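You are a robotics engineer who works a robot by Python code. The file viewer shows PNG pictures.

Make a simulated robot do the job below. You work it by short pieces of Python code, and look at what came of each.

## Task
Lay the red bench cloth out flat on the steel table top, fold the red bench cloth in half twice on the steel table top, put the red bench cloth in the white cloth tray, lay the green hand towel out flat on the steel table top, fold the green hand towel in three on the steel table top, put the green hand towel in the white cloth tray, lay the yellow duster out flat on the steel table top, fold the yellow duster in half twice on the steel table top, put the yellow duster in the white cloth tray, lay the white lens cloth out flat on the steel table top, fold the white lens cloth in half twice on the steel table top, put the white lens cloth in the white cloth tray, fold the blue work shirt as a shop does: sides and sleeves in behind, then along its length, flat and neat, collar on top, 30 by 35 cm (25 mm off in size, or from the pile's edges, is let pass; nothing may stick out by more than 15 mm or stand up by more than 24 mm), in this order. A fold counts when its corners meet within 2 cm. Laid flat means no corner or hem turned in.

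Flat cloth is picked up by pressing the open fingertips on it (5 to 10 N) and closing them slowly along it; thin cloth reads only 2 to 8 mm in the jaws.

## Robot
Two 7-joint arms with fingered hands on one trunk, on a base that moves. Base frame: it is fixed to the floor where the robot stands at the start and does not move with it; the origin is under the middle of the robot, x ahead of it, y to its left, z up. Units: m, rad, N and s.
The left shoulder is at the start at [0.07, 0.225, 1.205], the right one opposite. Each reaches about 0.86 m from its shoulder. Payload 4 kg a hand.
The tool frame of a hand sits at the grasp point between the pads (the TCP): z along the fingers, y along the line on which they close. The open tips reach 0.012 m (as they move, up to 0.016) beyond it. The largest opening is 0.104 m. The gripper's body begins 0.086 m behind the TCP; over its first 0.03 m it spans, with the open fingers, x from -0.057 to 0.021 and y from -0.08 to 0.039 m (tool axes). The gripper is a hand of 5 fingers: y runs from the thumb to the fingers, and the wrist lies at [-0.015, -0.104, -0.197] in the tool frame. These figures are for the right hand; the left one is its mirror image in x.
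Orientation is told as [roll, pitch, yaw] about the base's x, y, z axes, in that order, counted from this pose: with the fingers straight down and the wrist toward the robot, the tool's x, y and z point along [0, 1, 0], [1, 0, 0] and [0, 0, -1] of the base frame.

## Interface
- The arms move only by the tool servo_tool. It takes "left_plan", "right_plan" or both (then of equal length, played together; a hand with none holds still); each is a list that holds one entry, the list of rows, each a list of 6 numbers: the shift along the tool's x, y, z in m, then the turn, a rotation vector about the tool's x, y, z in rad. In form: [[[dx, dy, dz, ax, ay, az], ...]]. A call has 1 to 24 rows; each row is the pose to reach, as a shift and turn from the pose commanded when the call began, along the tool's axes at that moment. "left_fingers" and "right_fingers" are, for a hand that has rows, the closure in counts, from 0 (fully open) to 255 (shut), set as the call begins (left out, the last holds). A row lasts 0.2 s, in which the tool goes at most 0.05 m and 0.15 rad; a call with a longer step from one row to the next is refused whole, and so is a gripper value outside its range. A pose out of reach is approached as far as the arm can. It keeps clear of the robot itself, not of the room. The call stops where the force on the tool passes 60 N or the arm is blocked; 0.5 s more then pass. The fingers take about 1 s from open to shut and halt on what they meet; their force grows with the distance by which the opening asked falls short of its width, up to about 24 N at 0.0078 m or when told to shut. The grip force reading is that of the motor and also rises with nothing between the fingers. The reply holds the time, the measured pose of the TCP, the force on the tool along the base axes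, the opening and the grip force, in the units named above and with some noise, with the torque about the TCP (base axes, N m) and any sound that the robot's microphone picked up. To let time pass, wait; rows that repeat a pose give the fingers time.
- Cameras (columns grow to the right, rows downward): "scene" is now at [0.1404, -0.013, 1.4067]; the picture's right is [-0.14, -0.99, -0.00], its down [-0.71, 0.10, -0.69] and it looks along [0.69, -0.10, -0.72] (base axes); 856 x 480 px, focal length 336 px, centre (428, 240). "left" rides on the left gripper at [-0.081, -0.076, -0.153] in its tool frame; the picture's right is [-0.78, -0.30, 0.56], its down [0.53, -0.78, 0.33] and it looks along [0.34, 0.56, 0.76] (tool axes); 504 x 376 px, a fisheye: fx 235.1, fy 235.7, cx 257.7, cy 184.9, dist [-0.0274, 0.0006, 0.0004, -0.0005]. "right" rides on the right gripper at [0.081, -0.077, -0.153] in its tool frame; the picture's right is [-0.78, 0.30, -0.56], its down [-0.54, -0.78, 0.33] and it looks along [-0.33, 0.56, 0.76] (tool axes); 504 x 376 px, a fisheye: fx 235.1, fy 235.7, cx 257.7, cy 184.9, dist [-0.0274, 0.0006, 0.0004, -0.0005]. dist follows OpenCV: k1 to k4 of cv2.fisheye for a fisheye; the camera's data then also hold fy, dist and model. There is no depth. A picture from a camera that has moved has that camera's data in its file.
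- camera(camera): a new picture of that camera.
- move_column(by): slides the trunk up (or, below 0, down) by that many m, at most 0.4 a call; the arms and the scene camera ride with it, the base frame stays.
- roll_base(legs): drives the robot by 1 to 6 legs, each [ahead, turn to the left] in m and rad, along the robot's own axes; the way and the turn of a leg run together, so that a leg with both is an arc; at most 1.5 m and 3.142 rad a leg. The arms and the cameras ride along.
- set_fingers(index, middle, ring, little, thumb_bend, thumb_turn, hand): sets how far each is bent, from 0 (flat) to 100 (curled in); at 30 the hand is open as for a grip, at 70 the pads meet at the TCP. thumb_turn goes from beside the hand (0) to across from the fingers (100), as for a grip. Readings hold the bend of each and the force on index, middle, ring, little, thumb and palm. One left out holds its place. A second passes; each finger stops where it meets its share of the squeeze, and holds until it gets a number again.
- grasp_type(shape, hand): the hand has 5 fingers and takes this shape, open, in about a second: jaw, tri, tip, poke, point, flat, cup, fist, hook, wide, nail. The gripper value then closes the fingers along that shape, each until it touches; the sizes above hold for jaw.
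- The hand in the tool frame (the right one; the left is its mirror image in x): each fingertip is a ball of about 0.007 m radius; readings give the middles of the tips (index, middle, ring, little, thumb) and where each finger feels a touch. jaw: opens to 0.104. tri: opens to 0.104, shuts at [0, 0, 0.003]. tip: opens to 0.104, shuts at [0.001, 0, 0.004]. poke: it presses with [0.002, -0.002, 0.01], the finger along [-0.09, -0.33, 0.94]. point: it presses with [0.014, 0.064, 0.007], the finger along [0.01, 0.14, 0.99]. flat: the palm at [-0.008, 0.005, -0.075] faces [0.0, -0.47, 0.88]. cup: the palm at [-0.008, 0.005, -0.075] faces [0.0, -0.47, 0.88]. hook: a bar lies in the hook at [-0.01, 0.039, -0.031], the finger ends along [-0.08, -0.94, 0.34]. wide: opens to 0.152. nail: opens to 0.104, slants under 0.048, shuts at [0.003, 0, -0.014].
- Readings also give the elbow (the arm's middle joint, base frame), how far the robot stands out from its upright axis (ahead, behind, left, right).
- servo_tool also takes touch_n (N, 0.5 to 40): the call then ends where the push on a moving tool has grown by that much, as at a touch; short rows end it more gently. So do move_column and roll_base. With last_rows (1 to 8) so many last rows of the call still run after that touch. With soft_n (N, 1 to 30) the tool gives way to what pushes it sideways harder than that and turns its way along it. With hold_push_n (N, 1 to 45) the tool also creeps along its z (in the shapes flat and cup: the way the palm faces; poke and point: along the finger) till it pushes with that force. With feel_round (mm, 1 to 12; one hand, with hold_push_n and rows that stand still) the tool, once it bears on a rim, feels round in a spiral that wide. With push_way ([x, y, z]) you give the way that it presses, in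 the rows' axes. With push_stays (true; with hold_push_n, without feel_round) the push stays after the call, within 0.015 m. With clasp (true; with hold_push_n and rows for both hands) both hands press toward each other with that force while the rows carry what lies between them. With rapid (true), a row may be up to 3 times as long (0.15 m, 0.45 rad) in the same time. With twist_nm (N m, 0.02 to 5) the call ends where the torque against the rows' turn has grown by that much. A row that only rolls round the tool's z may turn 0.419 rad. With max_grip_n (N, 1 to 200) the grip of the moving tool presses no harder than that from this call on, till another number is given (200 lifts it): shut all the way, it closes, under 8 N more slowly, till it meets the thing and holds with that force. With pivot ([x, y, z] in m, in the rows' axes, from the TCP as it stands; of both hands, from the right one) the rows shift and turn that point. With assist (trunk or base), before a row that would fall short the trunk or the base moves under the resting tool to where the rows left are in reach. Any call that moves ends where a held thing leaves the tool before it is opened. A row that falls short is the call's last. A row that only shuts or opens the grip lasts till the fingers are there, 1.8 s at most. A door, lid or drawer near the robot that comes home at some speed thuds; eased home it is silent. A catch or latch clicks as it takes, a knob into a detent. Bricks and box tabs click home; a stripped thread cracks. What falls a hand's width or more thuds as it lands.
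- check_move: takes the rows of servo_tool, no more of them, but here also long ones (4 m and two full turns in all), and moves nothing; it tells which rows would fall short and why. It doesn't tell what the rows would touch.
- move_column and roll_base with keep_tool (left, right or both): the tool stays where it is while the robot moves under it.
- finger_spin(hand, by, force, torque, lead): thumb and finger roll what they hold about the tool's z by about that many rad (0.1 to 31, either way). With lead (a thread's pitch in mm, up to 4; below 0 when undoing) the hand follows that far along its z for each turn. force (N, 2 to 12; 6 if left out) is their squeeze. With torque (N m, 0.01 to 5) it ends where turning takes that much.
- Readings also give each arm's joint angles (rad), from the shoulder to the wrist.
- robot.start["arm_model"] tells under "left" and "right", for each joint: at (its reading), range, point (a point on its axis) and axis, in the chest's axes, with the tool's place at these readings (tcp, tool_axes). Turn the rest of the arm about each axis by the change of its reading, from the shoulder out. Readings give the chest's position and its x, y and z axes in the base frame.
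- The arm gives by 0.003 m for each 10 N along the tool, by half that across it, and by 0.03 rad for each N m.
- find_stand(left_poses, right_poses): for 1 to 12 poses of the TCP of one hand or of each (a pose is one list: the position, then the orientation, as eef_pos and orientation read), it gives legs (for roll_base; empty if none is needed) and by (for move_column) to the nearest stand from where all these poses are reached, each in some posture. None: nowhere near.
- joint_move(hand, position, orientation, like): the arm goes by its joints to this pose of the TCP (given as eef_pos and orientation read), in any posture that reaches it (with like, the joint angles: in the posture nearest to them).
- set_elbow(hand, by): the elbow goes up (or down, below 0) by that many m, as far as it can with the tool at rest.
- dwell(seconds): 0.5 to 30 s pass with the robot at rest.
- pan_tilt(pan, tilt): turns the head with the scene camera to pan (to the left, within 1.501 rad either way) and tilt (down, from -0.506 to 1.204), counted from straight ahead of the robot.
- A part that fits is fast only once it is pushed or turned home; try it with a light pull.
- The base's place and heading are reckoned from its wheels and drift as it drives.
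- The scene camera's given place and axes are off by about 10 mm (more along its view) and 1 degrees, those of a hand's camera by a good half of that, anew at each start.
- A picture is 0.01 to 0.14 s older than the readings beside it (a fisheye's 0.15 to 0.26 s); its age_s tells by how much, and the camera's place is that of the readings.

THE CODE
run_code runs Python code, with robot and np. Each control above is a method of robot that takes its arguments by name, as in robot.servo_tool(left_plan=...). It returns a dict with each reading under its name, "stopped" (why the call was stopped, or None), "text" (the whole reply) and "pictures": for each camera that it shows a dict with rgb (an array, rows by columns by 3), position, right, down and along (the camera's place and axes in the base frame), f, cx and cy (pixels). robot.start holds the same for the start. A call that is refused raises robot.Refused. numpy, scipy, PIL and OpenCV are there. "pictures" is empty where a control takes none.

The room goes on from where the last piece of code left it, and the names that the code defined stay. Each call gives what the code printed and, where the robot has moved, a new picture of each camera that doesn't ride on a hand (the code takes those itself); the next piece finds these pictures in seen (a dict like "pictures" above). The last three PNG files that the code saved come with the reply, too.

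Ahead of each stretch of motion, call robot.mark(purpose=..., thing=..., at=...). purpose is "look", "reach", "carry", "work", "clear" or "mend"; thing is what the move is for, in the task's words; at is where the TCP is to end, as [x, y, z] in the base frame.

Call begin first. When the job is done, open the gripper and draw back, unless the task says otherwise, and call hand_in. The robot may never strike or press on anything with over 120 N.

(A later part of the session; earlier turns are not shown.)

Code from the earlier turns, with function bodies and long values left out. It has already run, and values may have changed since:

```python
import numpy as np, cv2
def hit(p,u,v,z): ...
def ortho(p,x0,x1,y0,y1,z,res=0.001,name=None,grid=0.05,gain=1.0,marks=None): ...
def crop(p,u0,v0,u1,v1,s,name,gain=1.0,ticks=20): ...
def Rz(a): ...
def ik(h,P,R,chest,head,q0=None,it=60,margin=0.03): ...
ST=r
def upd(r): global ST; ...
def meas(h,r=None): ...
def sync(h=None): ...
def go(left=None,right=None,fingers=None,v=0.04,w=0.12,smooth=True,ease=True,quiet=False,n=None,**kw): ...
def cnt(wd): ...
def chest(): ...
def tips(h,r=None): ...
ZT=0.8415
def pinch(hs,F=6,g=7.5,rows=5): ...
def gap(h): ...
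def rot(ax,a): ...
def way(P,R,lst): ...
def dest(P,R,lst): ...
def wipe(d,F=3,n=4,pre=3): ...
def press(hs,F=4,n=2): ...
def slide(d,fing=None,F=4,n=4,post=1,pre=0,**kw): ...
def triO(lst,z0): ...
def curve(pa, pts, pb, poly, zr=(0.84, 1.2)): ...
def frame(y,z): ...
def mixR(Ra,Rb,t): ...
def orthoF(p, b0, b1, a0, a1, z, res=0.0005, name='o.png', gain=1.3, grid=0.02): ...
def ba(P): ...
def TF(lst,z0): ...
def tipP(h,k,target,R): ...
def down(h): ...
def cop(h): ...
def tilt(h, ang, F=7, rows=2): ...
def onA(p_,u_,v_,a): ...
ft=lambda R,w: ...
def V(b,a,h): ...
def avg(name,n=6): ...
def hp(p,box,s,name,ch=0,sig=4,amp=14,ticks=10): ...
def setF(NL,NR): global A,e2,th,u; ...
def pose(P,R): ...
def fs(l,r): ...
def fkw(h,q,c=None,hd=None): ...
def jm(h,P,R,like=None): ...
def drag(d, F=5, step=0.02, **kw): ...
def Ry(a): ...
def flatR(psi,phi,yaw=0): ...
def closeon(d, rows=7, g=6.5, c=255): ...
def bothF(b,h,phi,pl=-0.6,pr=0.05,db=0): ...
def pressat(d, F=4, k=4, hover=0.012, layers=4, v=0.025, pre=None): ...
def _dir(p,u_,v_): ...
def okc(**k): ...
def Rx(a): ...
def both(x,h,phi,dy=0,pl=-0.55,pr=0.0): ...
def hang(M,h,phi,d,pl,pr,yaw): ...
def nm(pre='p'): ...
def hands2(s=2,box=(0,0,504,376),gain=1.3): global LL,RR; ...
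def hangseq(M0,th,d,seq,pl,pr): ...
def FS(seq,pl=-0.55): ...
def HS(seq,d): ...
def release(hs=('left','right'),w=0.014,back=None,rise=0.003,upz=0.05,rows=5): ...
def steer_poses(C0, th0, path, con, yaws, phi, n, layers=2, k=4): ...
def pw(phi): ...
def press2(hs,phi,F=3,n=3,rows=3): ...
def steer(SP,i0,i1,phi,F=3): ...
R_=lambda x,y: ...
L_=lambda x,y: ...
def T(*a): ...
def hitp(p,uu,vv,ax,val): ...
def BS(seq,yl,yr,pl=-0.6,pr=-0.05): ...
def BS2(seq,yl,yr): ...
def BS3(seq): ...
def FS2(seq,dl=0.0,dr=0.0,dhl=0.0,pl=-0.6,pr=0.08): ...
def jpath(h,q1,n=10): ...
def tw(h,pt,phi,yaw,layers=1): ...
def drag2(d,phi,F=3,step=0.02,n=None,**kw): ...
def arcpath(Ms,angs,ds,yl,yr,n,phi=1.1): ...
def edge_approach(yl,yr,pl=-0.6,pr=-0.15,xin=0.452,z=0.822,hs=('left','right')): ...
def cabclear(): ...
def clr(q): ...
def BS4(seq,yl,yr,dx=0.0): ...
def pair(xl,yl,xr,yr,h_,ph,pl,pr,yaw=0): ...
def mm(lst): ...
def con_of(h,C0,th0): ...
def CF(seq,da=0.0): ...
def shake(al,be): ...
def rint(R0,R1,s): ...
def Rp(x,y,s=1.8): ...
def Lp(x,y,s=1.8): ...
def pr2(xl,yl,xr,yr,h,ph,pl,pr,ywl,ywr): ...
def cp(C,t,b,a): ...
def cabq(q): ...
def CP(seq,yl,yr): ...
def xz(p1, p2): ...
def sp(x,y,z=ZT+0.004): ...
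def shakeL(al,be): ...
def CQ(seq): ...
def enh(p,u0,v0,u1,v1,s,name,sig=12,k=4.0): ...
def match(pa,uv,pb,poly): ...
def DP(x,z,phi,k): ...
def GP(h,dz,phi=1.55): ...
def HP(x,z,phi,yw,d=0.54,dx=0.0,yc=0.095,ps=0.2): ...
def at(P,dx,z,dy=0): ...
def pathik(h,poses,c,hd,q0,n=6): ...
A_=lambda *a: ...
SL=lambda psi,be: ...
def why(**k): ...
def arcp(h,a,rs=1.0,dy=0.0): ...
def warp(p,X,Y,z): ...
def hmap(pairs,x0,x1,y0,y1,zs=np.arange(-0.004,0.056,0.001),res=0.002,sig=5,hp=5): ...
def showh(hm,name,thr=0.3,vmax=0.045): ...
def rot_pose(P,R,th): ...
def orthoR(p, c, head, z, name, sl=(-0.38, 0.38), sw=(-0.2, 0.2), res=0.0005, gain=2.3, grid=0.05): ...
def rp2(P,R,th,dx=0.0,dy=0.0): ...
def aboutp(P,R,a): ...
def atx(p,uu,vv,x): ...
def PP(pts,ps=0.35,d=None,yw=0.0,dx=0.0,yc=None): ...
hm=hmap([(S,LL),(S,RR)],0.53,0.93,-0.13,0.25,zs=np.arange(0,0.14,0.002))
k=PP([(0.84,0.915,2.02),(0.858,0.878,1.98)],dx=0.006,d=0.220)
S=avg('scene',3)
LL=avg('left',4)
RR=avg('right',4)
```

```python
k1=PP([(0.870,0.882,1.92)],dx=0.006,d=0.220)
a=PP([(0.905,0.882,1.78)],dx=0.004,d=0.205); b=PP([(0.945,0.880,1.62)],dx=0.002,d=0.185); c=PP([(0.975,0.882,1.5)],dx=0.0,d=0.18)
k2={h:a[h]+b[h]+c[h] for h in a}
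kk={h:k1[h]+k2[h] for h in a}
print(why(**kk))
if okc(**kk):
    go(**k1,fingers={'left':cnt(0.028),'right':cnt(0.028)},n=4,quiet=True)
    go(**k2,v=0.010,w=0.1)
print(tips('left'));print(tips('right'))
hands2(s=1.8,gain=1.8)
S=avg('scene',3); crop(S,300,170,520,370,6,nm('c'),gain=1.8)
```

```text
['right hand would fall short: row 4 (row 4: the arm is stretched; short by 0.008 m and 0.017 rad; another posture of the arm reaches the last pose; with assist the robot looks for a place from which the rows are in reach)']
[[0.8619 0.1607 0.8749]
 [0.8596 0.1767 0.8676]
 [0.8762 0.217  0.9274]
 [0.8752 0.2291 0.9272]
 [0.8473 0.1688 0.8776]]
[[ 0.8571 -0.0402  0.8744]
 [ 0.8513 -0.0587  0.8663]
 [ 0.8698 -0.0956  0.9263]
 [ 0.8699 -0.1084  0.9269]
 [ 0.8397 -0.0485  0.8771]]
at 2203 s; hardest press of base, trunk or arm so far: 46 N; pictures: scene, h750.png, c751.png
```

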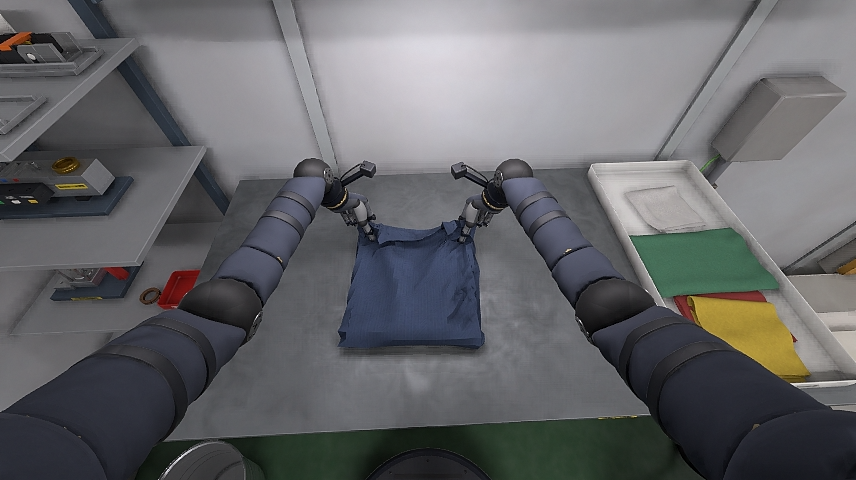

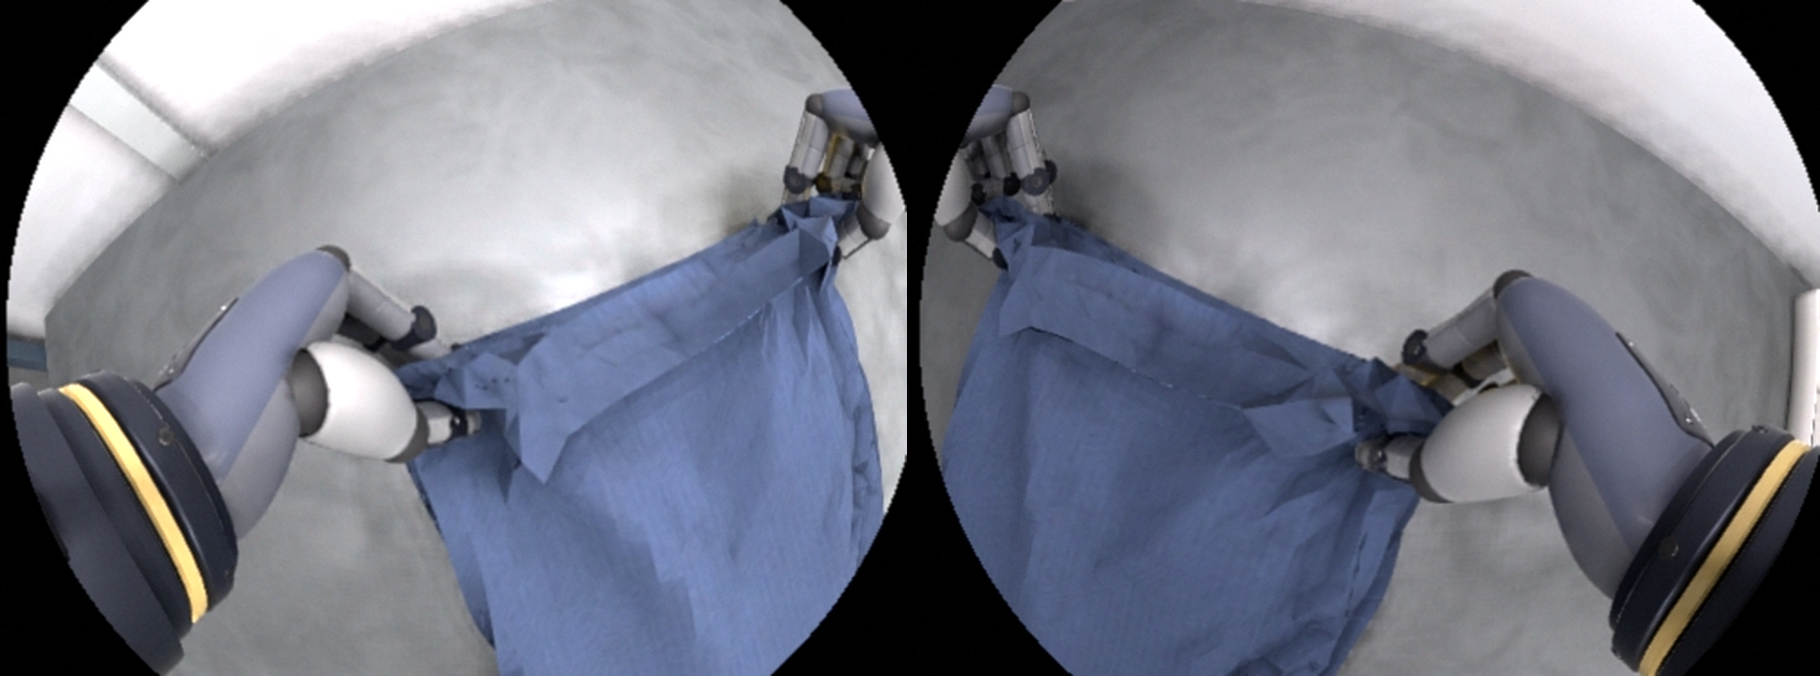

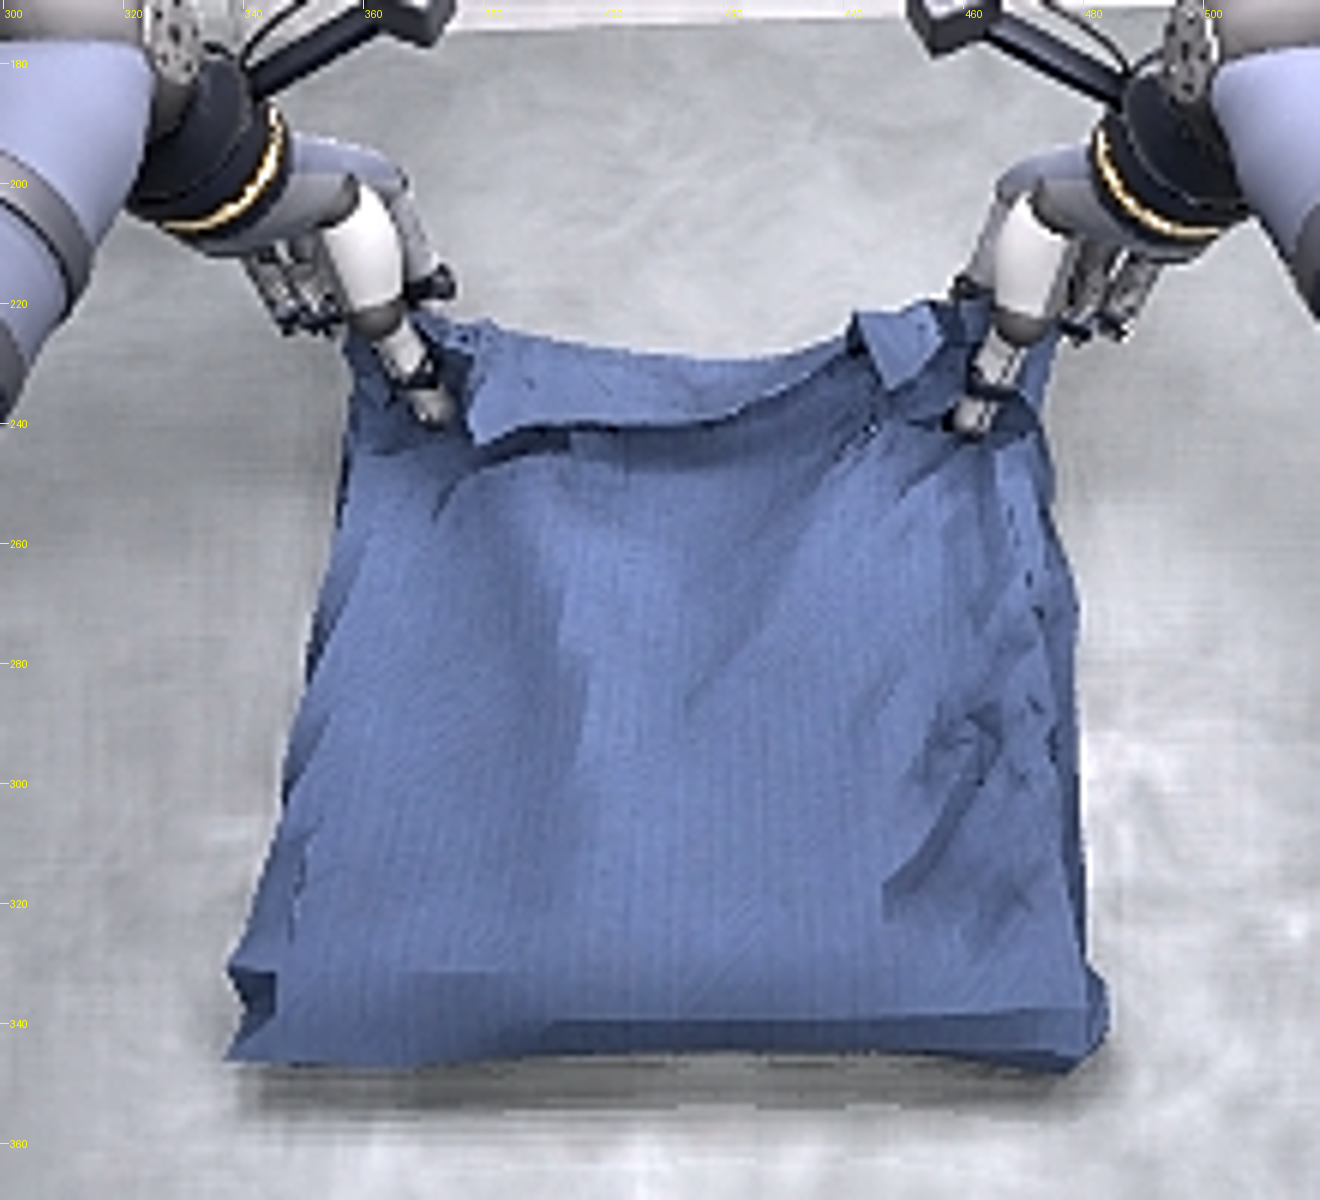

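```python
k2={h:a[h]+b[h] for h in a}
kk={h:k1[h]+k2[h] for h in a}
print(why(**kk))
if okc(**kk):
    go(**k1,fingers={'left':cnt(0.028),'right':cnt(0.028)},n=4,quiet=True)
    go(**k2,v=0.010,w=0.1)
print(tips('left'));print(tips('right'))
hands2(s=1.8,gain=1.8)
S=avg('scene',3); crop(S,300,170,520,370,6,nm('c'),gain=1.8)
```

```text
[]
left p [0.9446, 0.1507, 0.8805] o [-0.353, 0.048, -0.001] F [0.0, 0.4, -0.5] w 0.0282 gf 0.1 ff [0.1, 0.0, 0.0, 0.0, 0.1, 0.1] el [0.5496, 0.2696, 1.1447]
right p [0.9423, -0.0339, 0.8811] o [0.346, 0.048, -0.001] F [-0.1, 0.7, 0.6] w 0.0283 gf 0.1 ff [0.0, 0.0, 0.0, 0.0, 0.0, 0.0] el [0.5502, -0.1782, 1.1429]
t 2206.8 stopped None 
[[0.9661 0.1408 0.879 ]
 [0.9657 0.1571 0.8726]
 [0.9396 0.1926 0.9246]
 [0.9383 0.2056 0.9265]
 [0.9223 0.1491 0.8786]]
[[ 0.9633 -0.024   0.8803]
 [ 0.963  -0.0413  0.8736]
 [ 0.9377 -0.0761  0.9254]
 [ 0.9361 -0.0886  0.9276]
 [ 0.92   -0.0327  0.8796]]
at 2207 s; hardest press of base, trunk or arm so far: 46 N; pictures: scene, h752.png, c753.png
```

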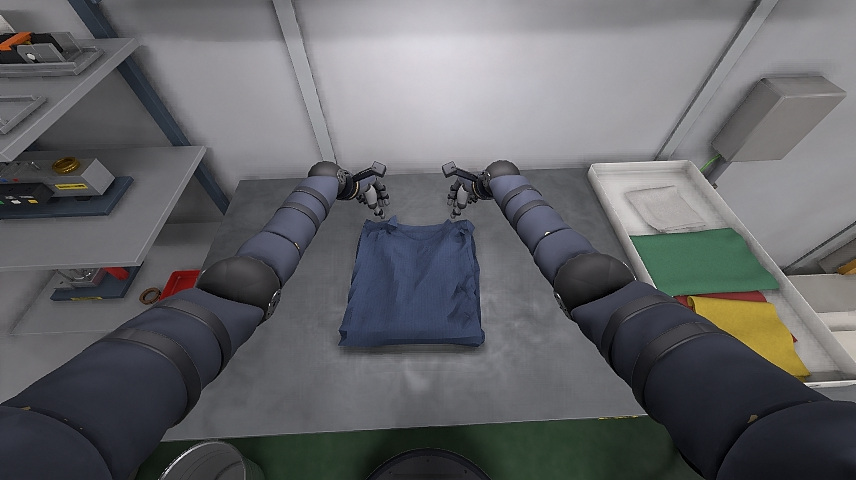

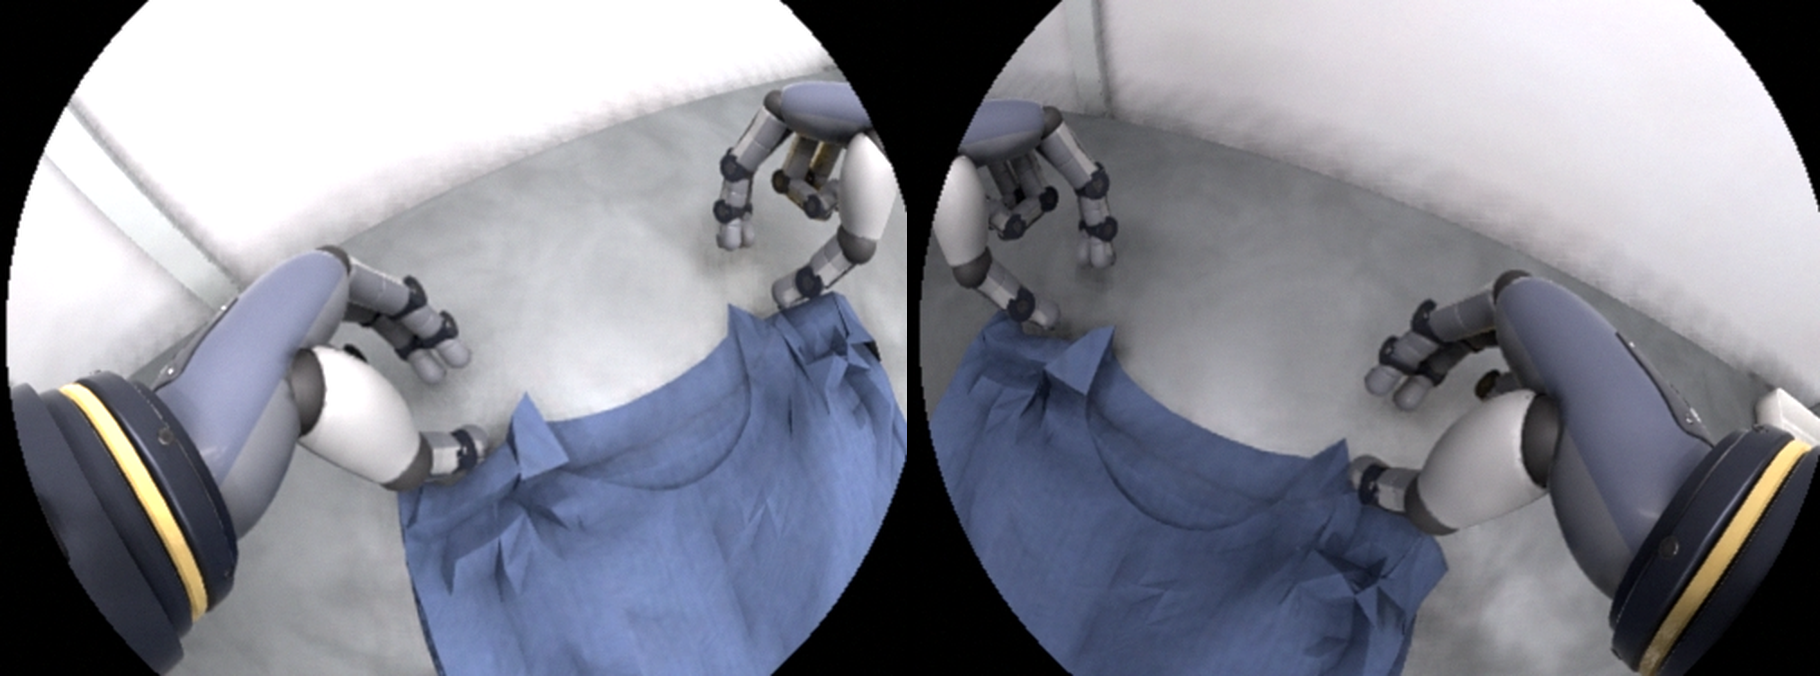

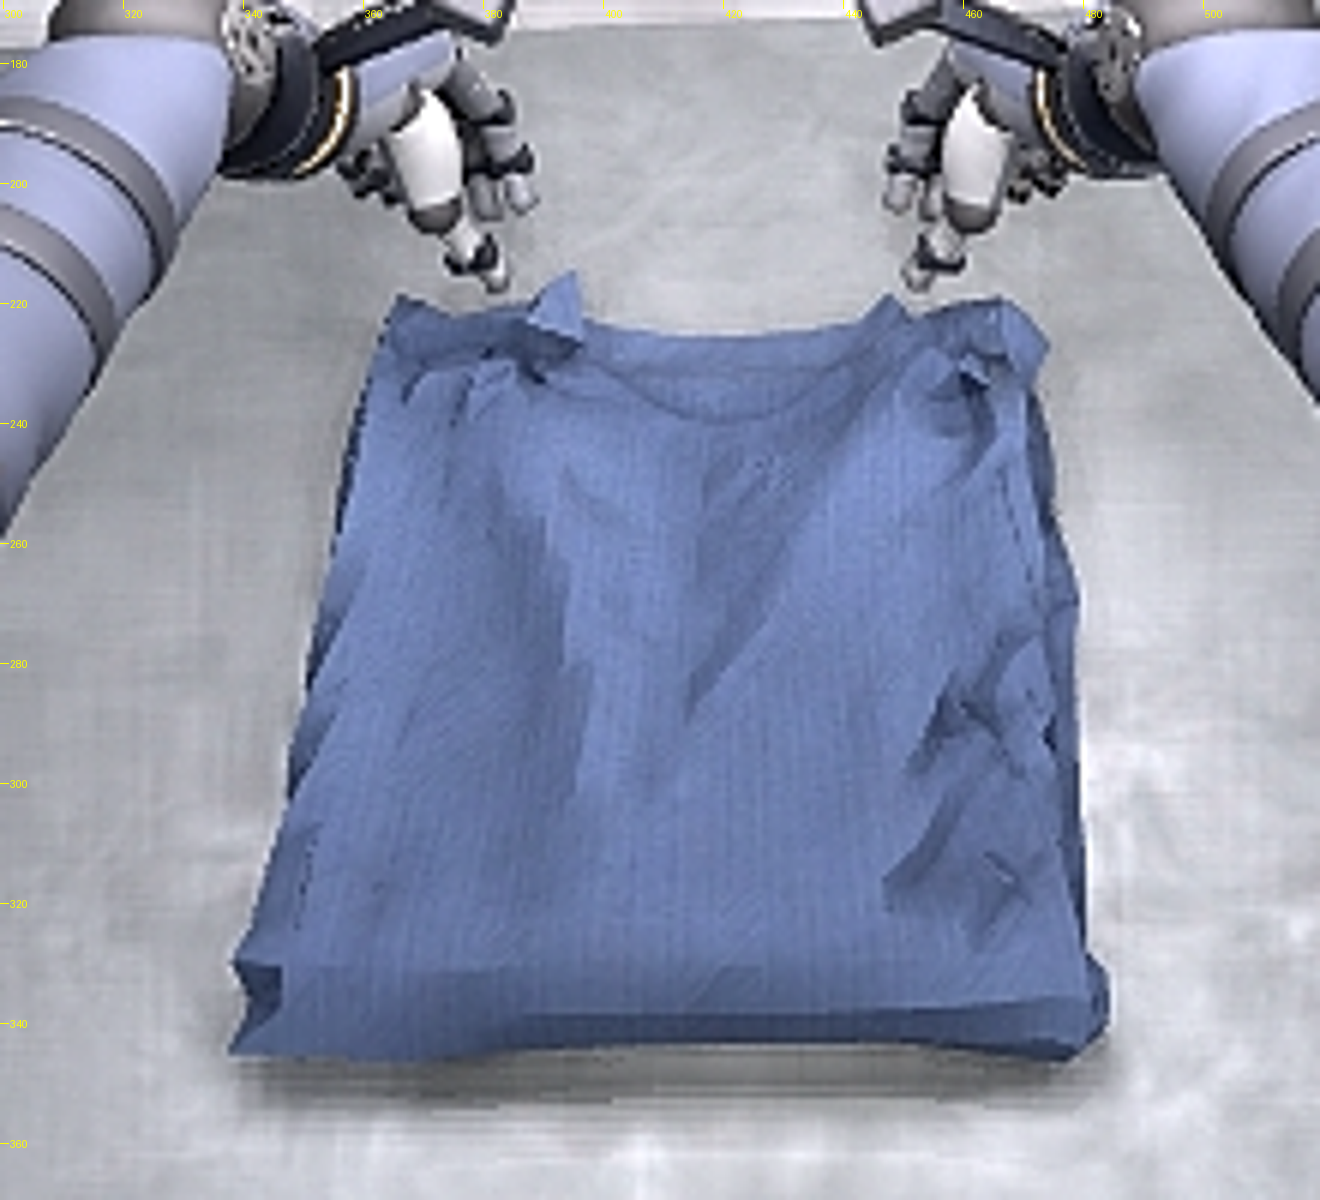

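```python
S=avg('scene',6);LL=avg('left',6);RR=avg('right',6)
print('Ltip');T((S,395,214.5),(LL,292.5,218),(RR,115,180.5))
print('Rtip');T((S,448,218.5),(LL,405,168),(RR,244,242))
print('Lsh');T((S,366,218.5),(RR,53,173))
print('Rsh');T((S,466.5,219),(LL,465,162))
ortho(S,0.53,0.98,-0.15,0.28,ZT+0.022,res=0.0005,name=nm('o'),grid=0.05,gain=2.0)
hm=hmap([(S,LL),(S,RR)],0.55,0.99,-0.13,0.25,zs=np.arange(-0.004,0.07,0.001))
showh(hm,nm('m'),vmax=0.06)
hm2=hmap([(LL,RR)],0.70,0.99,-0.13,0.25,zs=np.arange(-0.004,0.07,0.001))
showh(hm2,nm('m'),vmax=0.06)
```

```text
Ltip
[0.9415 0.1181 0.8551] [0.0024, 0.0021, 0.0016]
Rtip
[ 0.9442 -0.0238  0.8373] [0.0018, 0.0019, 0.0025]
Lsh
[0.9143 0.19   0.8676] [0.004, 0.004]
Rsh
[ 0.9009 -0.0649  0.8835] [0.0008, 0.0008]
at 2207 s; hardest press of base, trunk or arm so far: 46 N; pictures: o754.png, m755.png, m756.png
```

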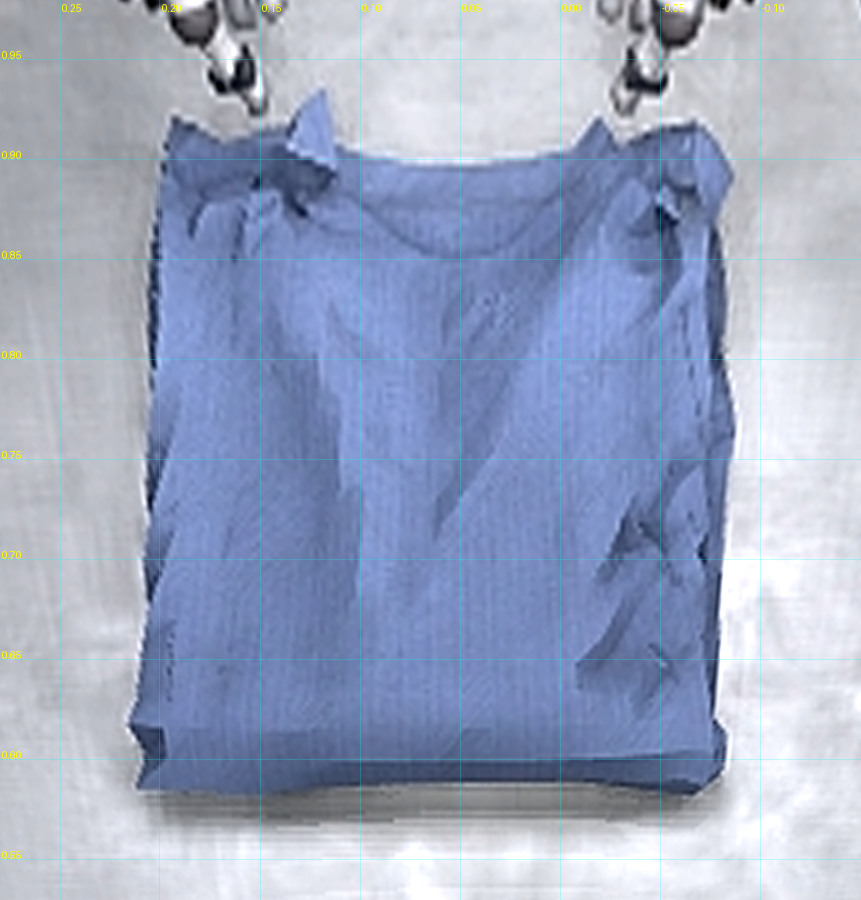

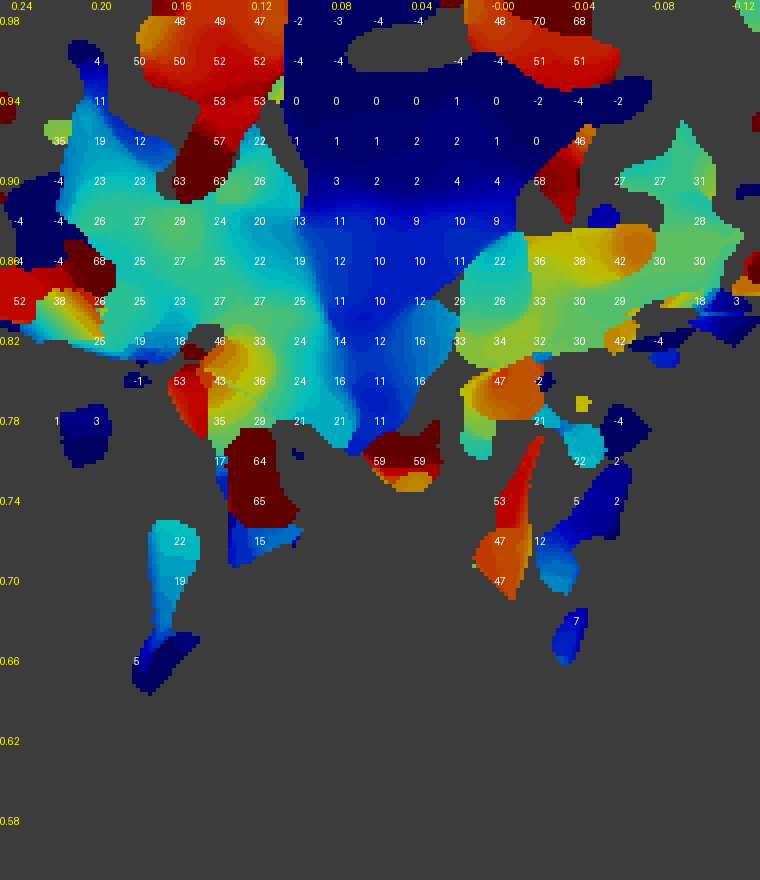

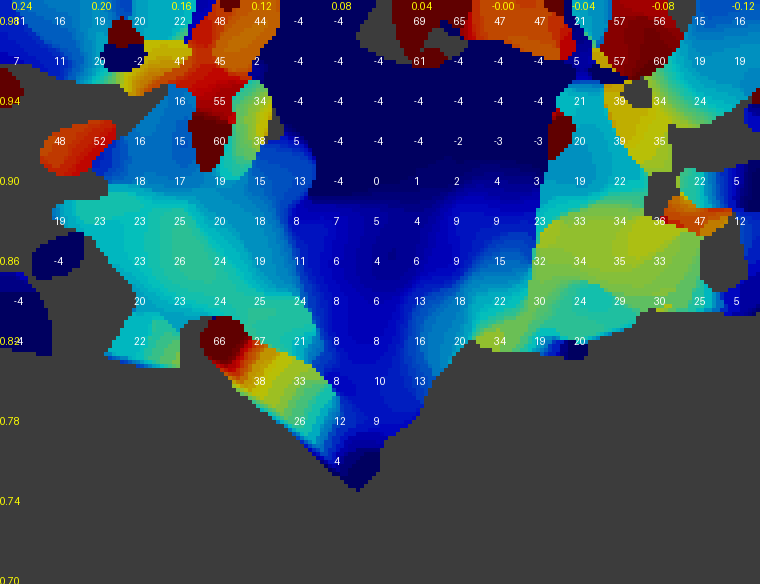

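```python
print(np.round(robot.start['arm_model']['left']['range'],2))
print(np.round(flatR(0,1.08,0.5),2))
PALM={'right':np.array([-0.008,0.005,-0.075]),'left':np.array([0.008,0.005,-0.075])}
def palmpose(h,x,y,z,gam,phi=1.08,roll=0.0):
    sg=1 if h=='right' else -1
    R=flatR(0,phi,sg*gam)
    if roll:
        from scipy.spatial.transform import Rotation as Ro
        ax=Rz(sg*gam)@np.array([1,0,0.]); R=Ro.from_rotvec(ax*roll*sg).as_matrix()@R
    return (np.array([x,y,z])-R@PALM[h],R)
ch,hd=chest()
for cz in (1.336,1.25):
  c=ch.copy(); c[2]=cz
  for gam in (0.4,0.9,1.3):
    for x in (0.58,0.72,0.86):
        o=[]
        for h,y in (('left',0.19),('right',-0.07)):
            P,R=palmpose(h,x,y,ZT+0.02,gam)
            q,e,el=ik(h,P,R,c,hd,q0=np.array(ST[h+'_joint angles']))
            o.append((np.round(q,2),round(float(e),4),np.round(el,2)))
        print(cz,gam,x,o[0][0],o[0][1],o[0][2],o[1][1],o[1][2])
```

```text
[[-1.15  2.97]
 [-0.4   2.57]
 [-2.57  2.57]
 [ 0.03  2.51]
 [-2.86  2.86]
 [-2.01  2.01]
 [-3.    3.  ]]
[[-0.48  0.77  0.41]
 [ 0.88  0.42  0.23]
 [ 0.    0.47 -0.88]]
1.336 0.4 0.58 [-0.39  0.35 -0.37  1.72  0.01 -0.1   0.17] 0.0002 [0.18 0.37 1.04] 0.0 [ 0.18 -0.27  1.03]
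1.336 0.4 0.72 [ 0.04  0.34 -0.49  1.4   0.33 -0.15  0.  ] 0.0002 [0.31 0.36 1.02] 0.0002 [ 0.31 -0.26  1.02]
1.336 0.4 0.86 [ 0.62  0.31 -1.04  0.78  1.01  0.08 -0.19] 0.0002 [0.47 0.35 1.08] 0.0002 [ 0.46 -0.23  1.06]
1.336 0.9 0.58 [ 0.41  0.89 -1.5   1.62  1.15  0.3  -0.43] 0.0001 [0.37 0.51 1.13] 0.0002 [ 0.33 -0.4   1.09]
1.336 0.9 0.72 [ 0.18  0.41 -0.49  1.22  1.76 -0.58 -1.53] 0.0002 [0.35 0.39 1.04] 0.0002 [ 0.38 -0.32  1.05]
1.336 0.9 0.86 [ 0.8   0.08 -0.17  0.13  1.75 -0.85 -2.06] 0.0038 [0.53 0.29 1.12] 0.0003 [ 0.53 -0.2   1.11]
1.336 1.3 0.58 [-0.08  0.53 -0.42  1.47  1.77 -0.9  -1.71] 0.0002 [0.27 0.42 1.05] 0.0001 [ 0.3  -0.36  1.05]
1.336 1.3 0.72 [ 0.34  0.32 -0.37  0.95  1.68 -1.1  -1.77] 0.0001 [0.4  0.36 1.04] 0.0 [ 0.41 -0.28  1.05]
1.336 1.3 0.86 [ 0.95  0.09 -0.19  0.06  1.58 -1.14 -2.19] 0.042 [0.53 0.3  1.12] 0.0371 [ 0.54 -0.2   1.12]
1.25 0.4 0.58 [-0.44  0.44 -0.36  2.04 -0.03 -0.34  0.27] 0.0 [0.17 0.4  0.97] 0.0001 [ 0.19 -0.31  0.96]
1.25 0.4 0.72 [ 0.    0.41 -0.44  1.72  0.25 -0.42  0.13] 0.0003 [0.3  0.39 0.94] 0.0 [ 0.32 -0.3   0.94]
1.25 0.4 0.86 [ 0.44  0.3  -0.54  1.2   0.61 -0.33 -0.15] 0.0002 [0.43 0.35 0.97] 0.0002 [ 0.44 -0.26  0.97]
1.25 0.9 0.58 [-0.11  0.87 -0.69  1.94  1.35 -0.19 -0.83] 0.0002 [0.27 0.51 1.03] 0.0002 [ 0.28 -0.41  1.01]
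1.25 0.9 0.72 [ 0.17  0.55 -0.51  1.55  1.48 -0.57 -1.06] 0.0001 [0.34 0.43 0.97] 0.0001 [ 0.38 -0.37  0.99]
1.25 0.9 0.86 [ 0.57  0.26 -0.37  0.9   1.54 -0.79 -1.38] 0.0002 [0.47 0.34 0.99] 0.0001 [ 0.48 -0.27  0.99]
1.25 1.3 0.58 [-0.12  0.66 -0.39  1.79  1.69 -0.86 -1.41] 0.0001 [0.27 0.46 0.98] 0.0001 [ 0.3 -0.4  1. ]
1.25 1.3 0.72 [ 0.29  0.43 -0.37  1.32  1.63 -1.09 -1.45] 0.0001 [0.38 0.4  0.97] 0.0003 [ 0.4  -0.33  0.97]
1.25 1.3 0.86 [ 0.96  0.13 -0.27  0.13  1.58 -1.24 -1.96] 0.0014 [0.56 0.3  1.08] 0.0003 [ 0.54 -0.22  1.05]
at 2207 s; hardest press of base, trunk or arm so far: 46 N; pictures: none, as the robot has not moved
```

```python
robot.mark(purpose='reach',thing='blue work shirt',at=[0.62,0.17,0.93])
a=PP([(0.935,0.935,1.55)],d=0.20)
def PM(x,z,gam,half=0.125,yc=0.06,phi=1.08,dxl=0.0,roll=0.0):
    return dict(left=[palmpose('left',x+dxl,yc+half,z,gam,phi,roll)],right=[palmpose('right',x-dxl,yc-half,z,gam,phi,roll)])
def cat(*ks): return {h:sum([k[h] for k in ks],[]) for h in ks[0]}
k=cat(a,PM(0.76,ZT+0.17,0.4,phi=1.3),PM(0.57,ZT+0.19,0.6,half=0.14,phi=1.25))
print(why(**k))
if okc(**k):
    go(**k,v=0.035,w=0.1)
    upd(robot.grasp_type(shape='flat',hand='left')); upd(robot.grasp_type(shape='flat',hand='right')); sync()
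for h in ('left','right'):
    P,R=meas(h) if True else None
    print(h,np.round(P,4)); print(np.round((tips(h)-P)@R,4)); print(ST[h+'_joint angles'],ST[h+'_bend'])
hands2(s=1.8,gain=1.8)
```

```text
[]
left p [0.5793, 0.1829, 0.9587] o [0.0, -0.319, -0.601] F [0.0, -0.3, -0.2] w 0.0282 gf 0.0 ff [0.0, 0.0, 0.1, 0.0, 0.0, 0.1] el [0.2186, 0.4891, 1.1036]
right p [0.581, -0.0621, 0.9577] o [-0.001, -0.322, 0.601] F [0.7, -0.5, 0.5] w 0.0283 gf 0.1 ff [0.0, 0.1, 0.0, 0.0, 0.0, 0.1] el [0.2602, -0.3997, 1.0858]
t 2210.3 stopped None 
left [0.5791 0.183  0.9586]
[[-0.0118  0.0962 -0.0239]
 [ 0.011   0.1055 -0.0188]
 [ 0.0314  0.0969 -0.023 ]
 [ 0.0551  0.0758 -0.0352]
 [-0.0412  0.0555 -0.047 ]]
[-0.326, 0.784, -0.379, 2.351, 0.342, -0.705, 0.227] [1.0, 0.0, 1.0, 0.0, 32.0, 0.0]
right [ 0.5809 -0.062   0.9576]
[[ 0.0113  0.0915 -0.019 ]
 [-0.0113  0.1045 -0.0182]
 [-0.0316  0.0917 -0.0188]
 [-0.0562  0.0649 -0.0268]
 [ 0.0468  0.0528 -0.0454]]
[-0.178, 0.737, -0.604, 2.353, 0.12, -0.801, 0.421] [4.0, 1.0, 6.0, 18.0, 33.0, 12.0]
at 2212 s; hardest press of base, trunk or arm so far: 46 N; pictures: scene, h757.png
```

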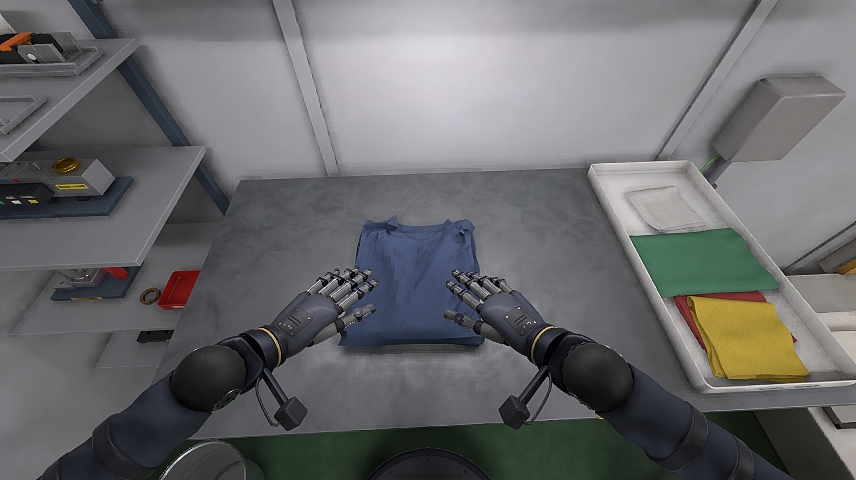

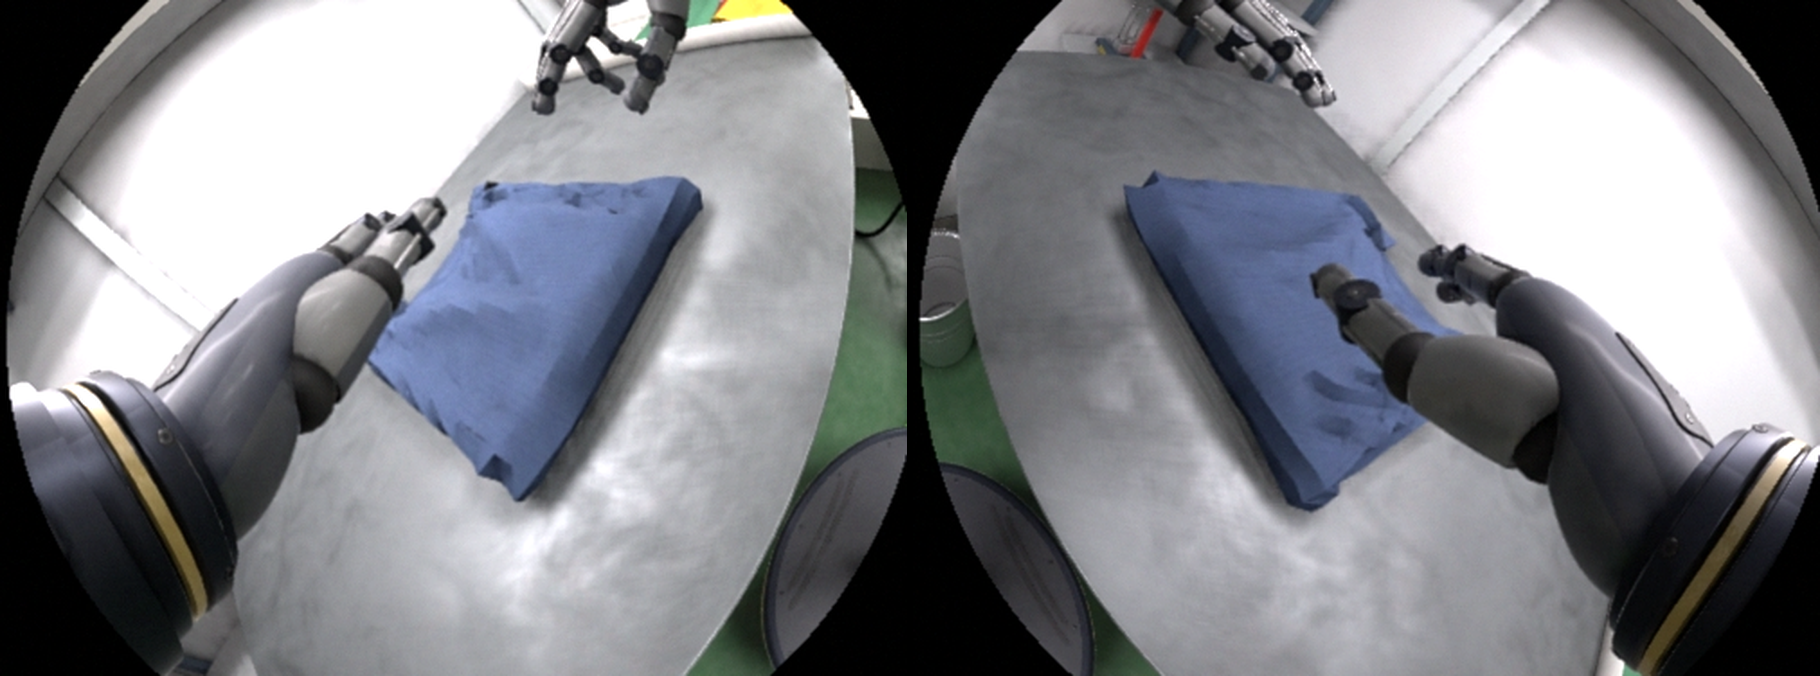

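```python
S=avg('scene',6);LL=avg('left',8);RR=avg('right',8)
hm=hmap([(S,LL),(S,RR),(LL,RR)],0.54,0.98,-0.13,0.25,zs=np.arange(-0.004,0.07,0.001))
showh(hm,nm('m'),vmax=0.06)
crop(LL,190,80,410,290,5,nm('c'),gain=2.0)
crop(RR,110,80,330,290,5,nm('c'),gain=2.2)
print('near-left low');T((S,338,345),(LL,288,278),(RR,121.5,103))
print('near-left up');T((S,338.5,330),(LL,265,264),(RR,138,95))
```

```text
near-left low
[0.5905 0.2115 0.8602] [0.0032, 0.0025, 0.0055]
near-left up
[0.6163 0.2124 0.876 ] [0.0038, 0.0016, 0.0044]
at 2212 s; hardest press of base, trunk or arm so far: 46 N; pictures: m758.png, c759.png, c760.png
```

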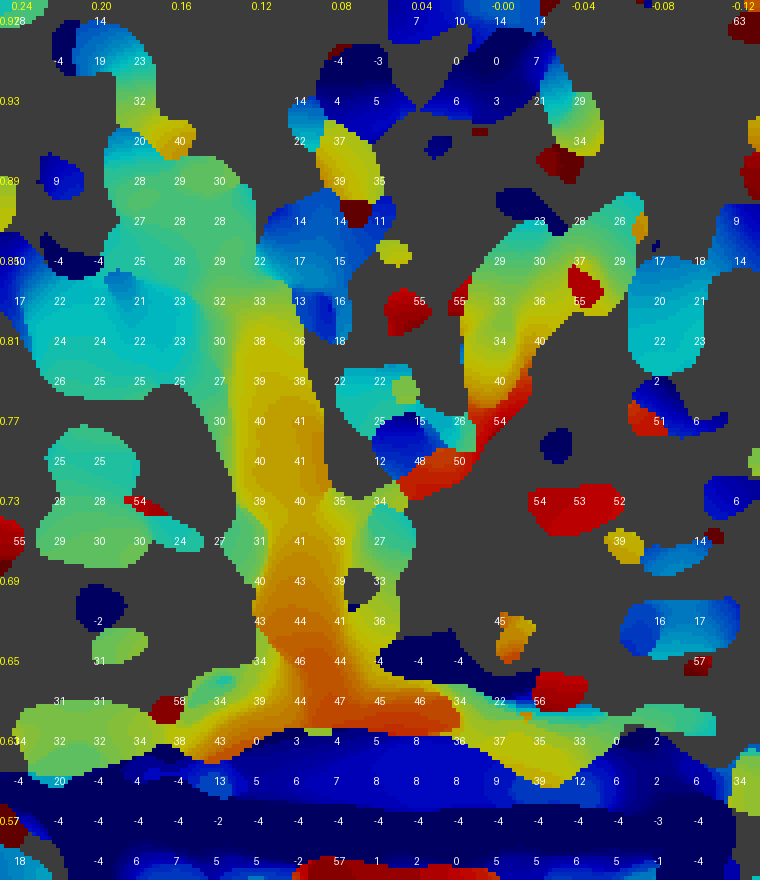

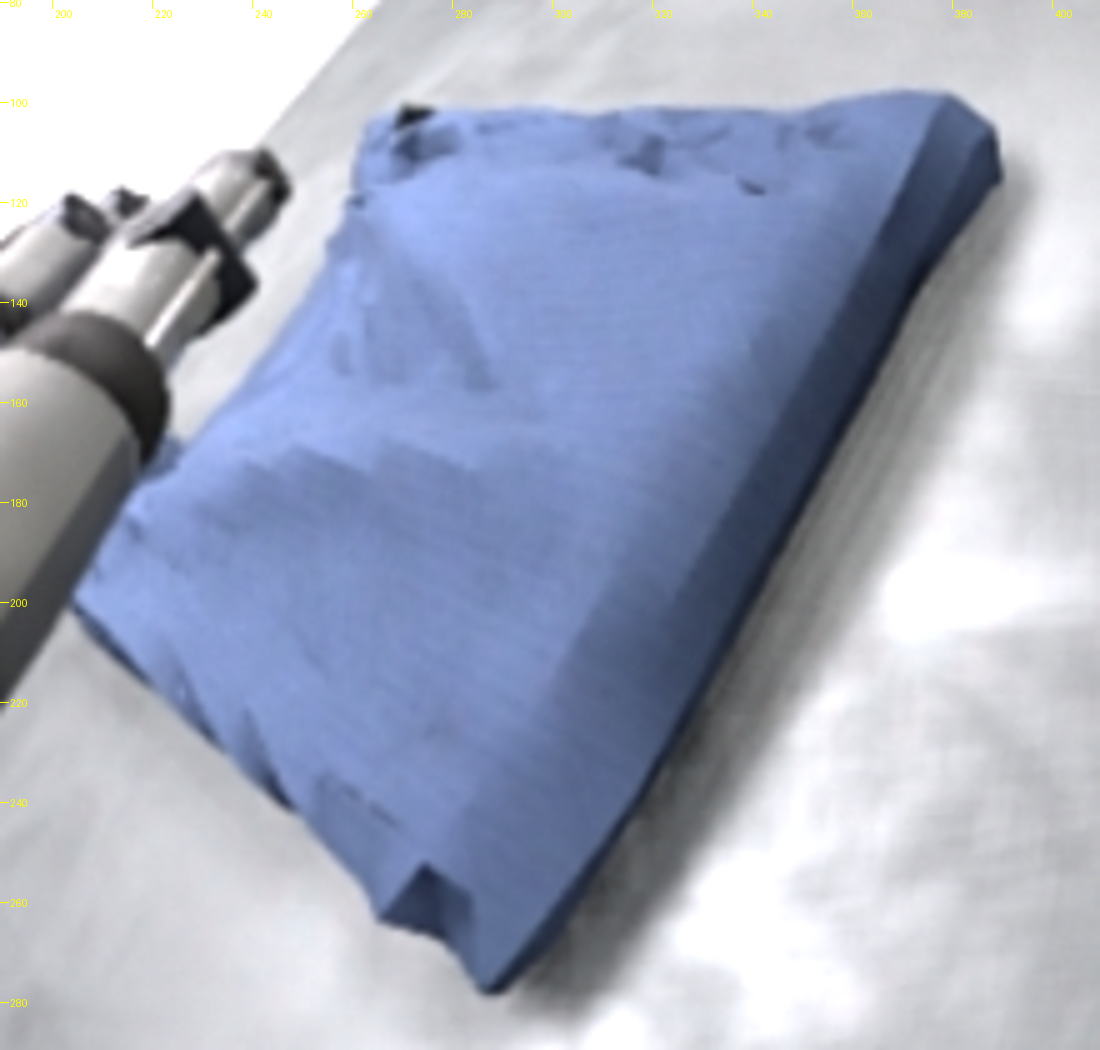

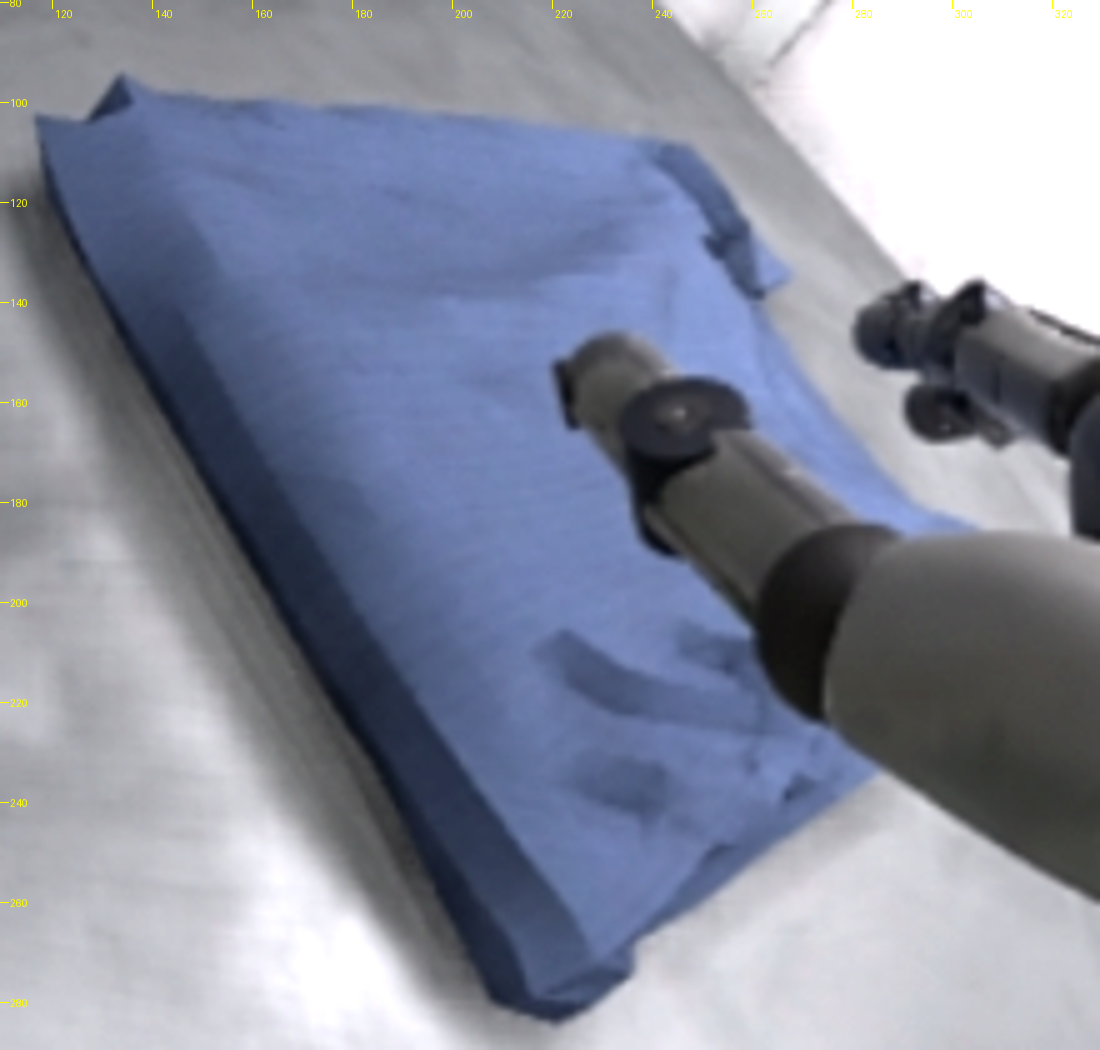

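```python
k=cat(PM(0.585,ZT+0.18,0.85,half=0.14,phi=1.15),PM(0.592,ZT+0.15,1.1,half=0.135,phi=1.06))
print(why(**k))
for h in ('left','right'):
    o=pathik(h,k[h],*chest(),np.array(ST[h+'_joint angles']))
    print(h,o if not isinstance(o,(list,tuple)) else o[-3:])
```

```text
[]
left (0.0002817135989546166, [(array([ 0.95,  1.11, -1.87,  1.96,  0.98,  0.21, -0.09]), 0.0002, array([0.41, 0.55, 1.24]))])
right (0.0002442466672482547, [(array([ 0.56,  1.03, -1.4 ,  1.99,  0.79, -0.01, -0.01]), 0.0002, array([ 0.39, -0.46,  1.18]))])
at 2212 s; hardest press of base, trunk or arm so far: 46 N; pictures: scene
```

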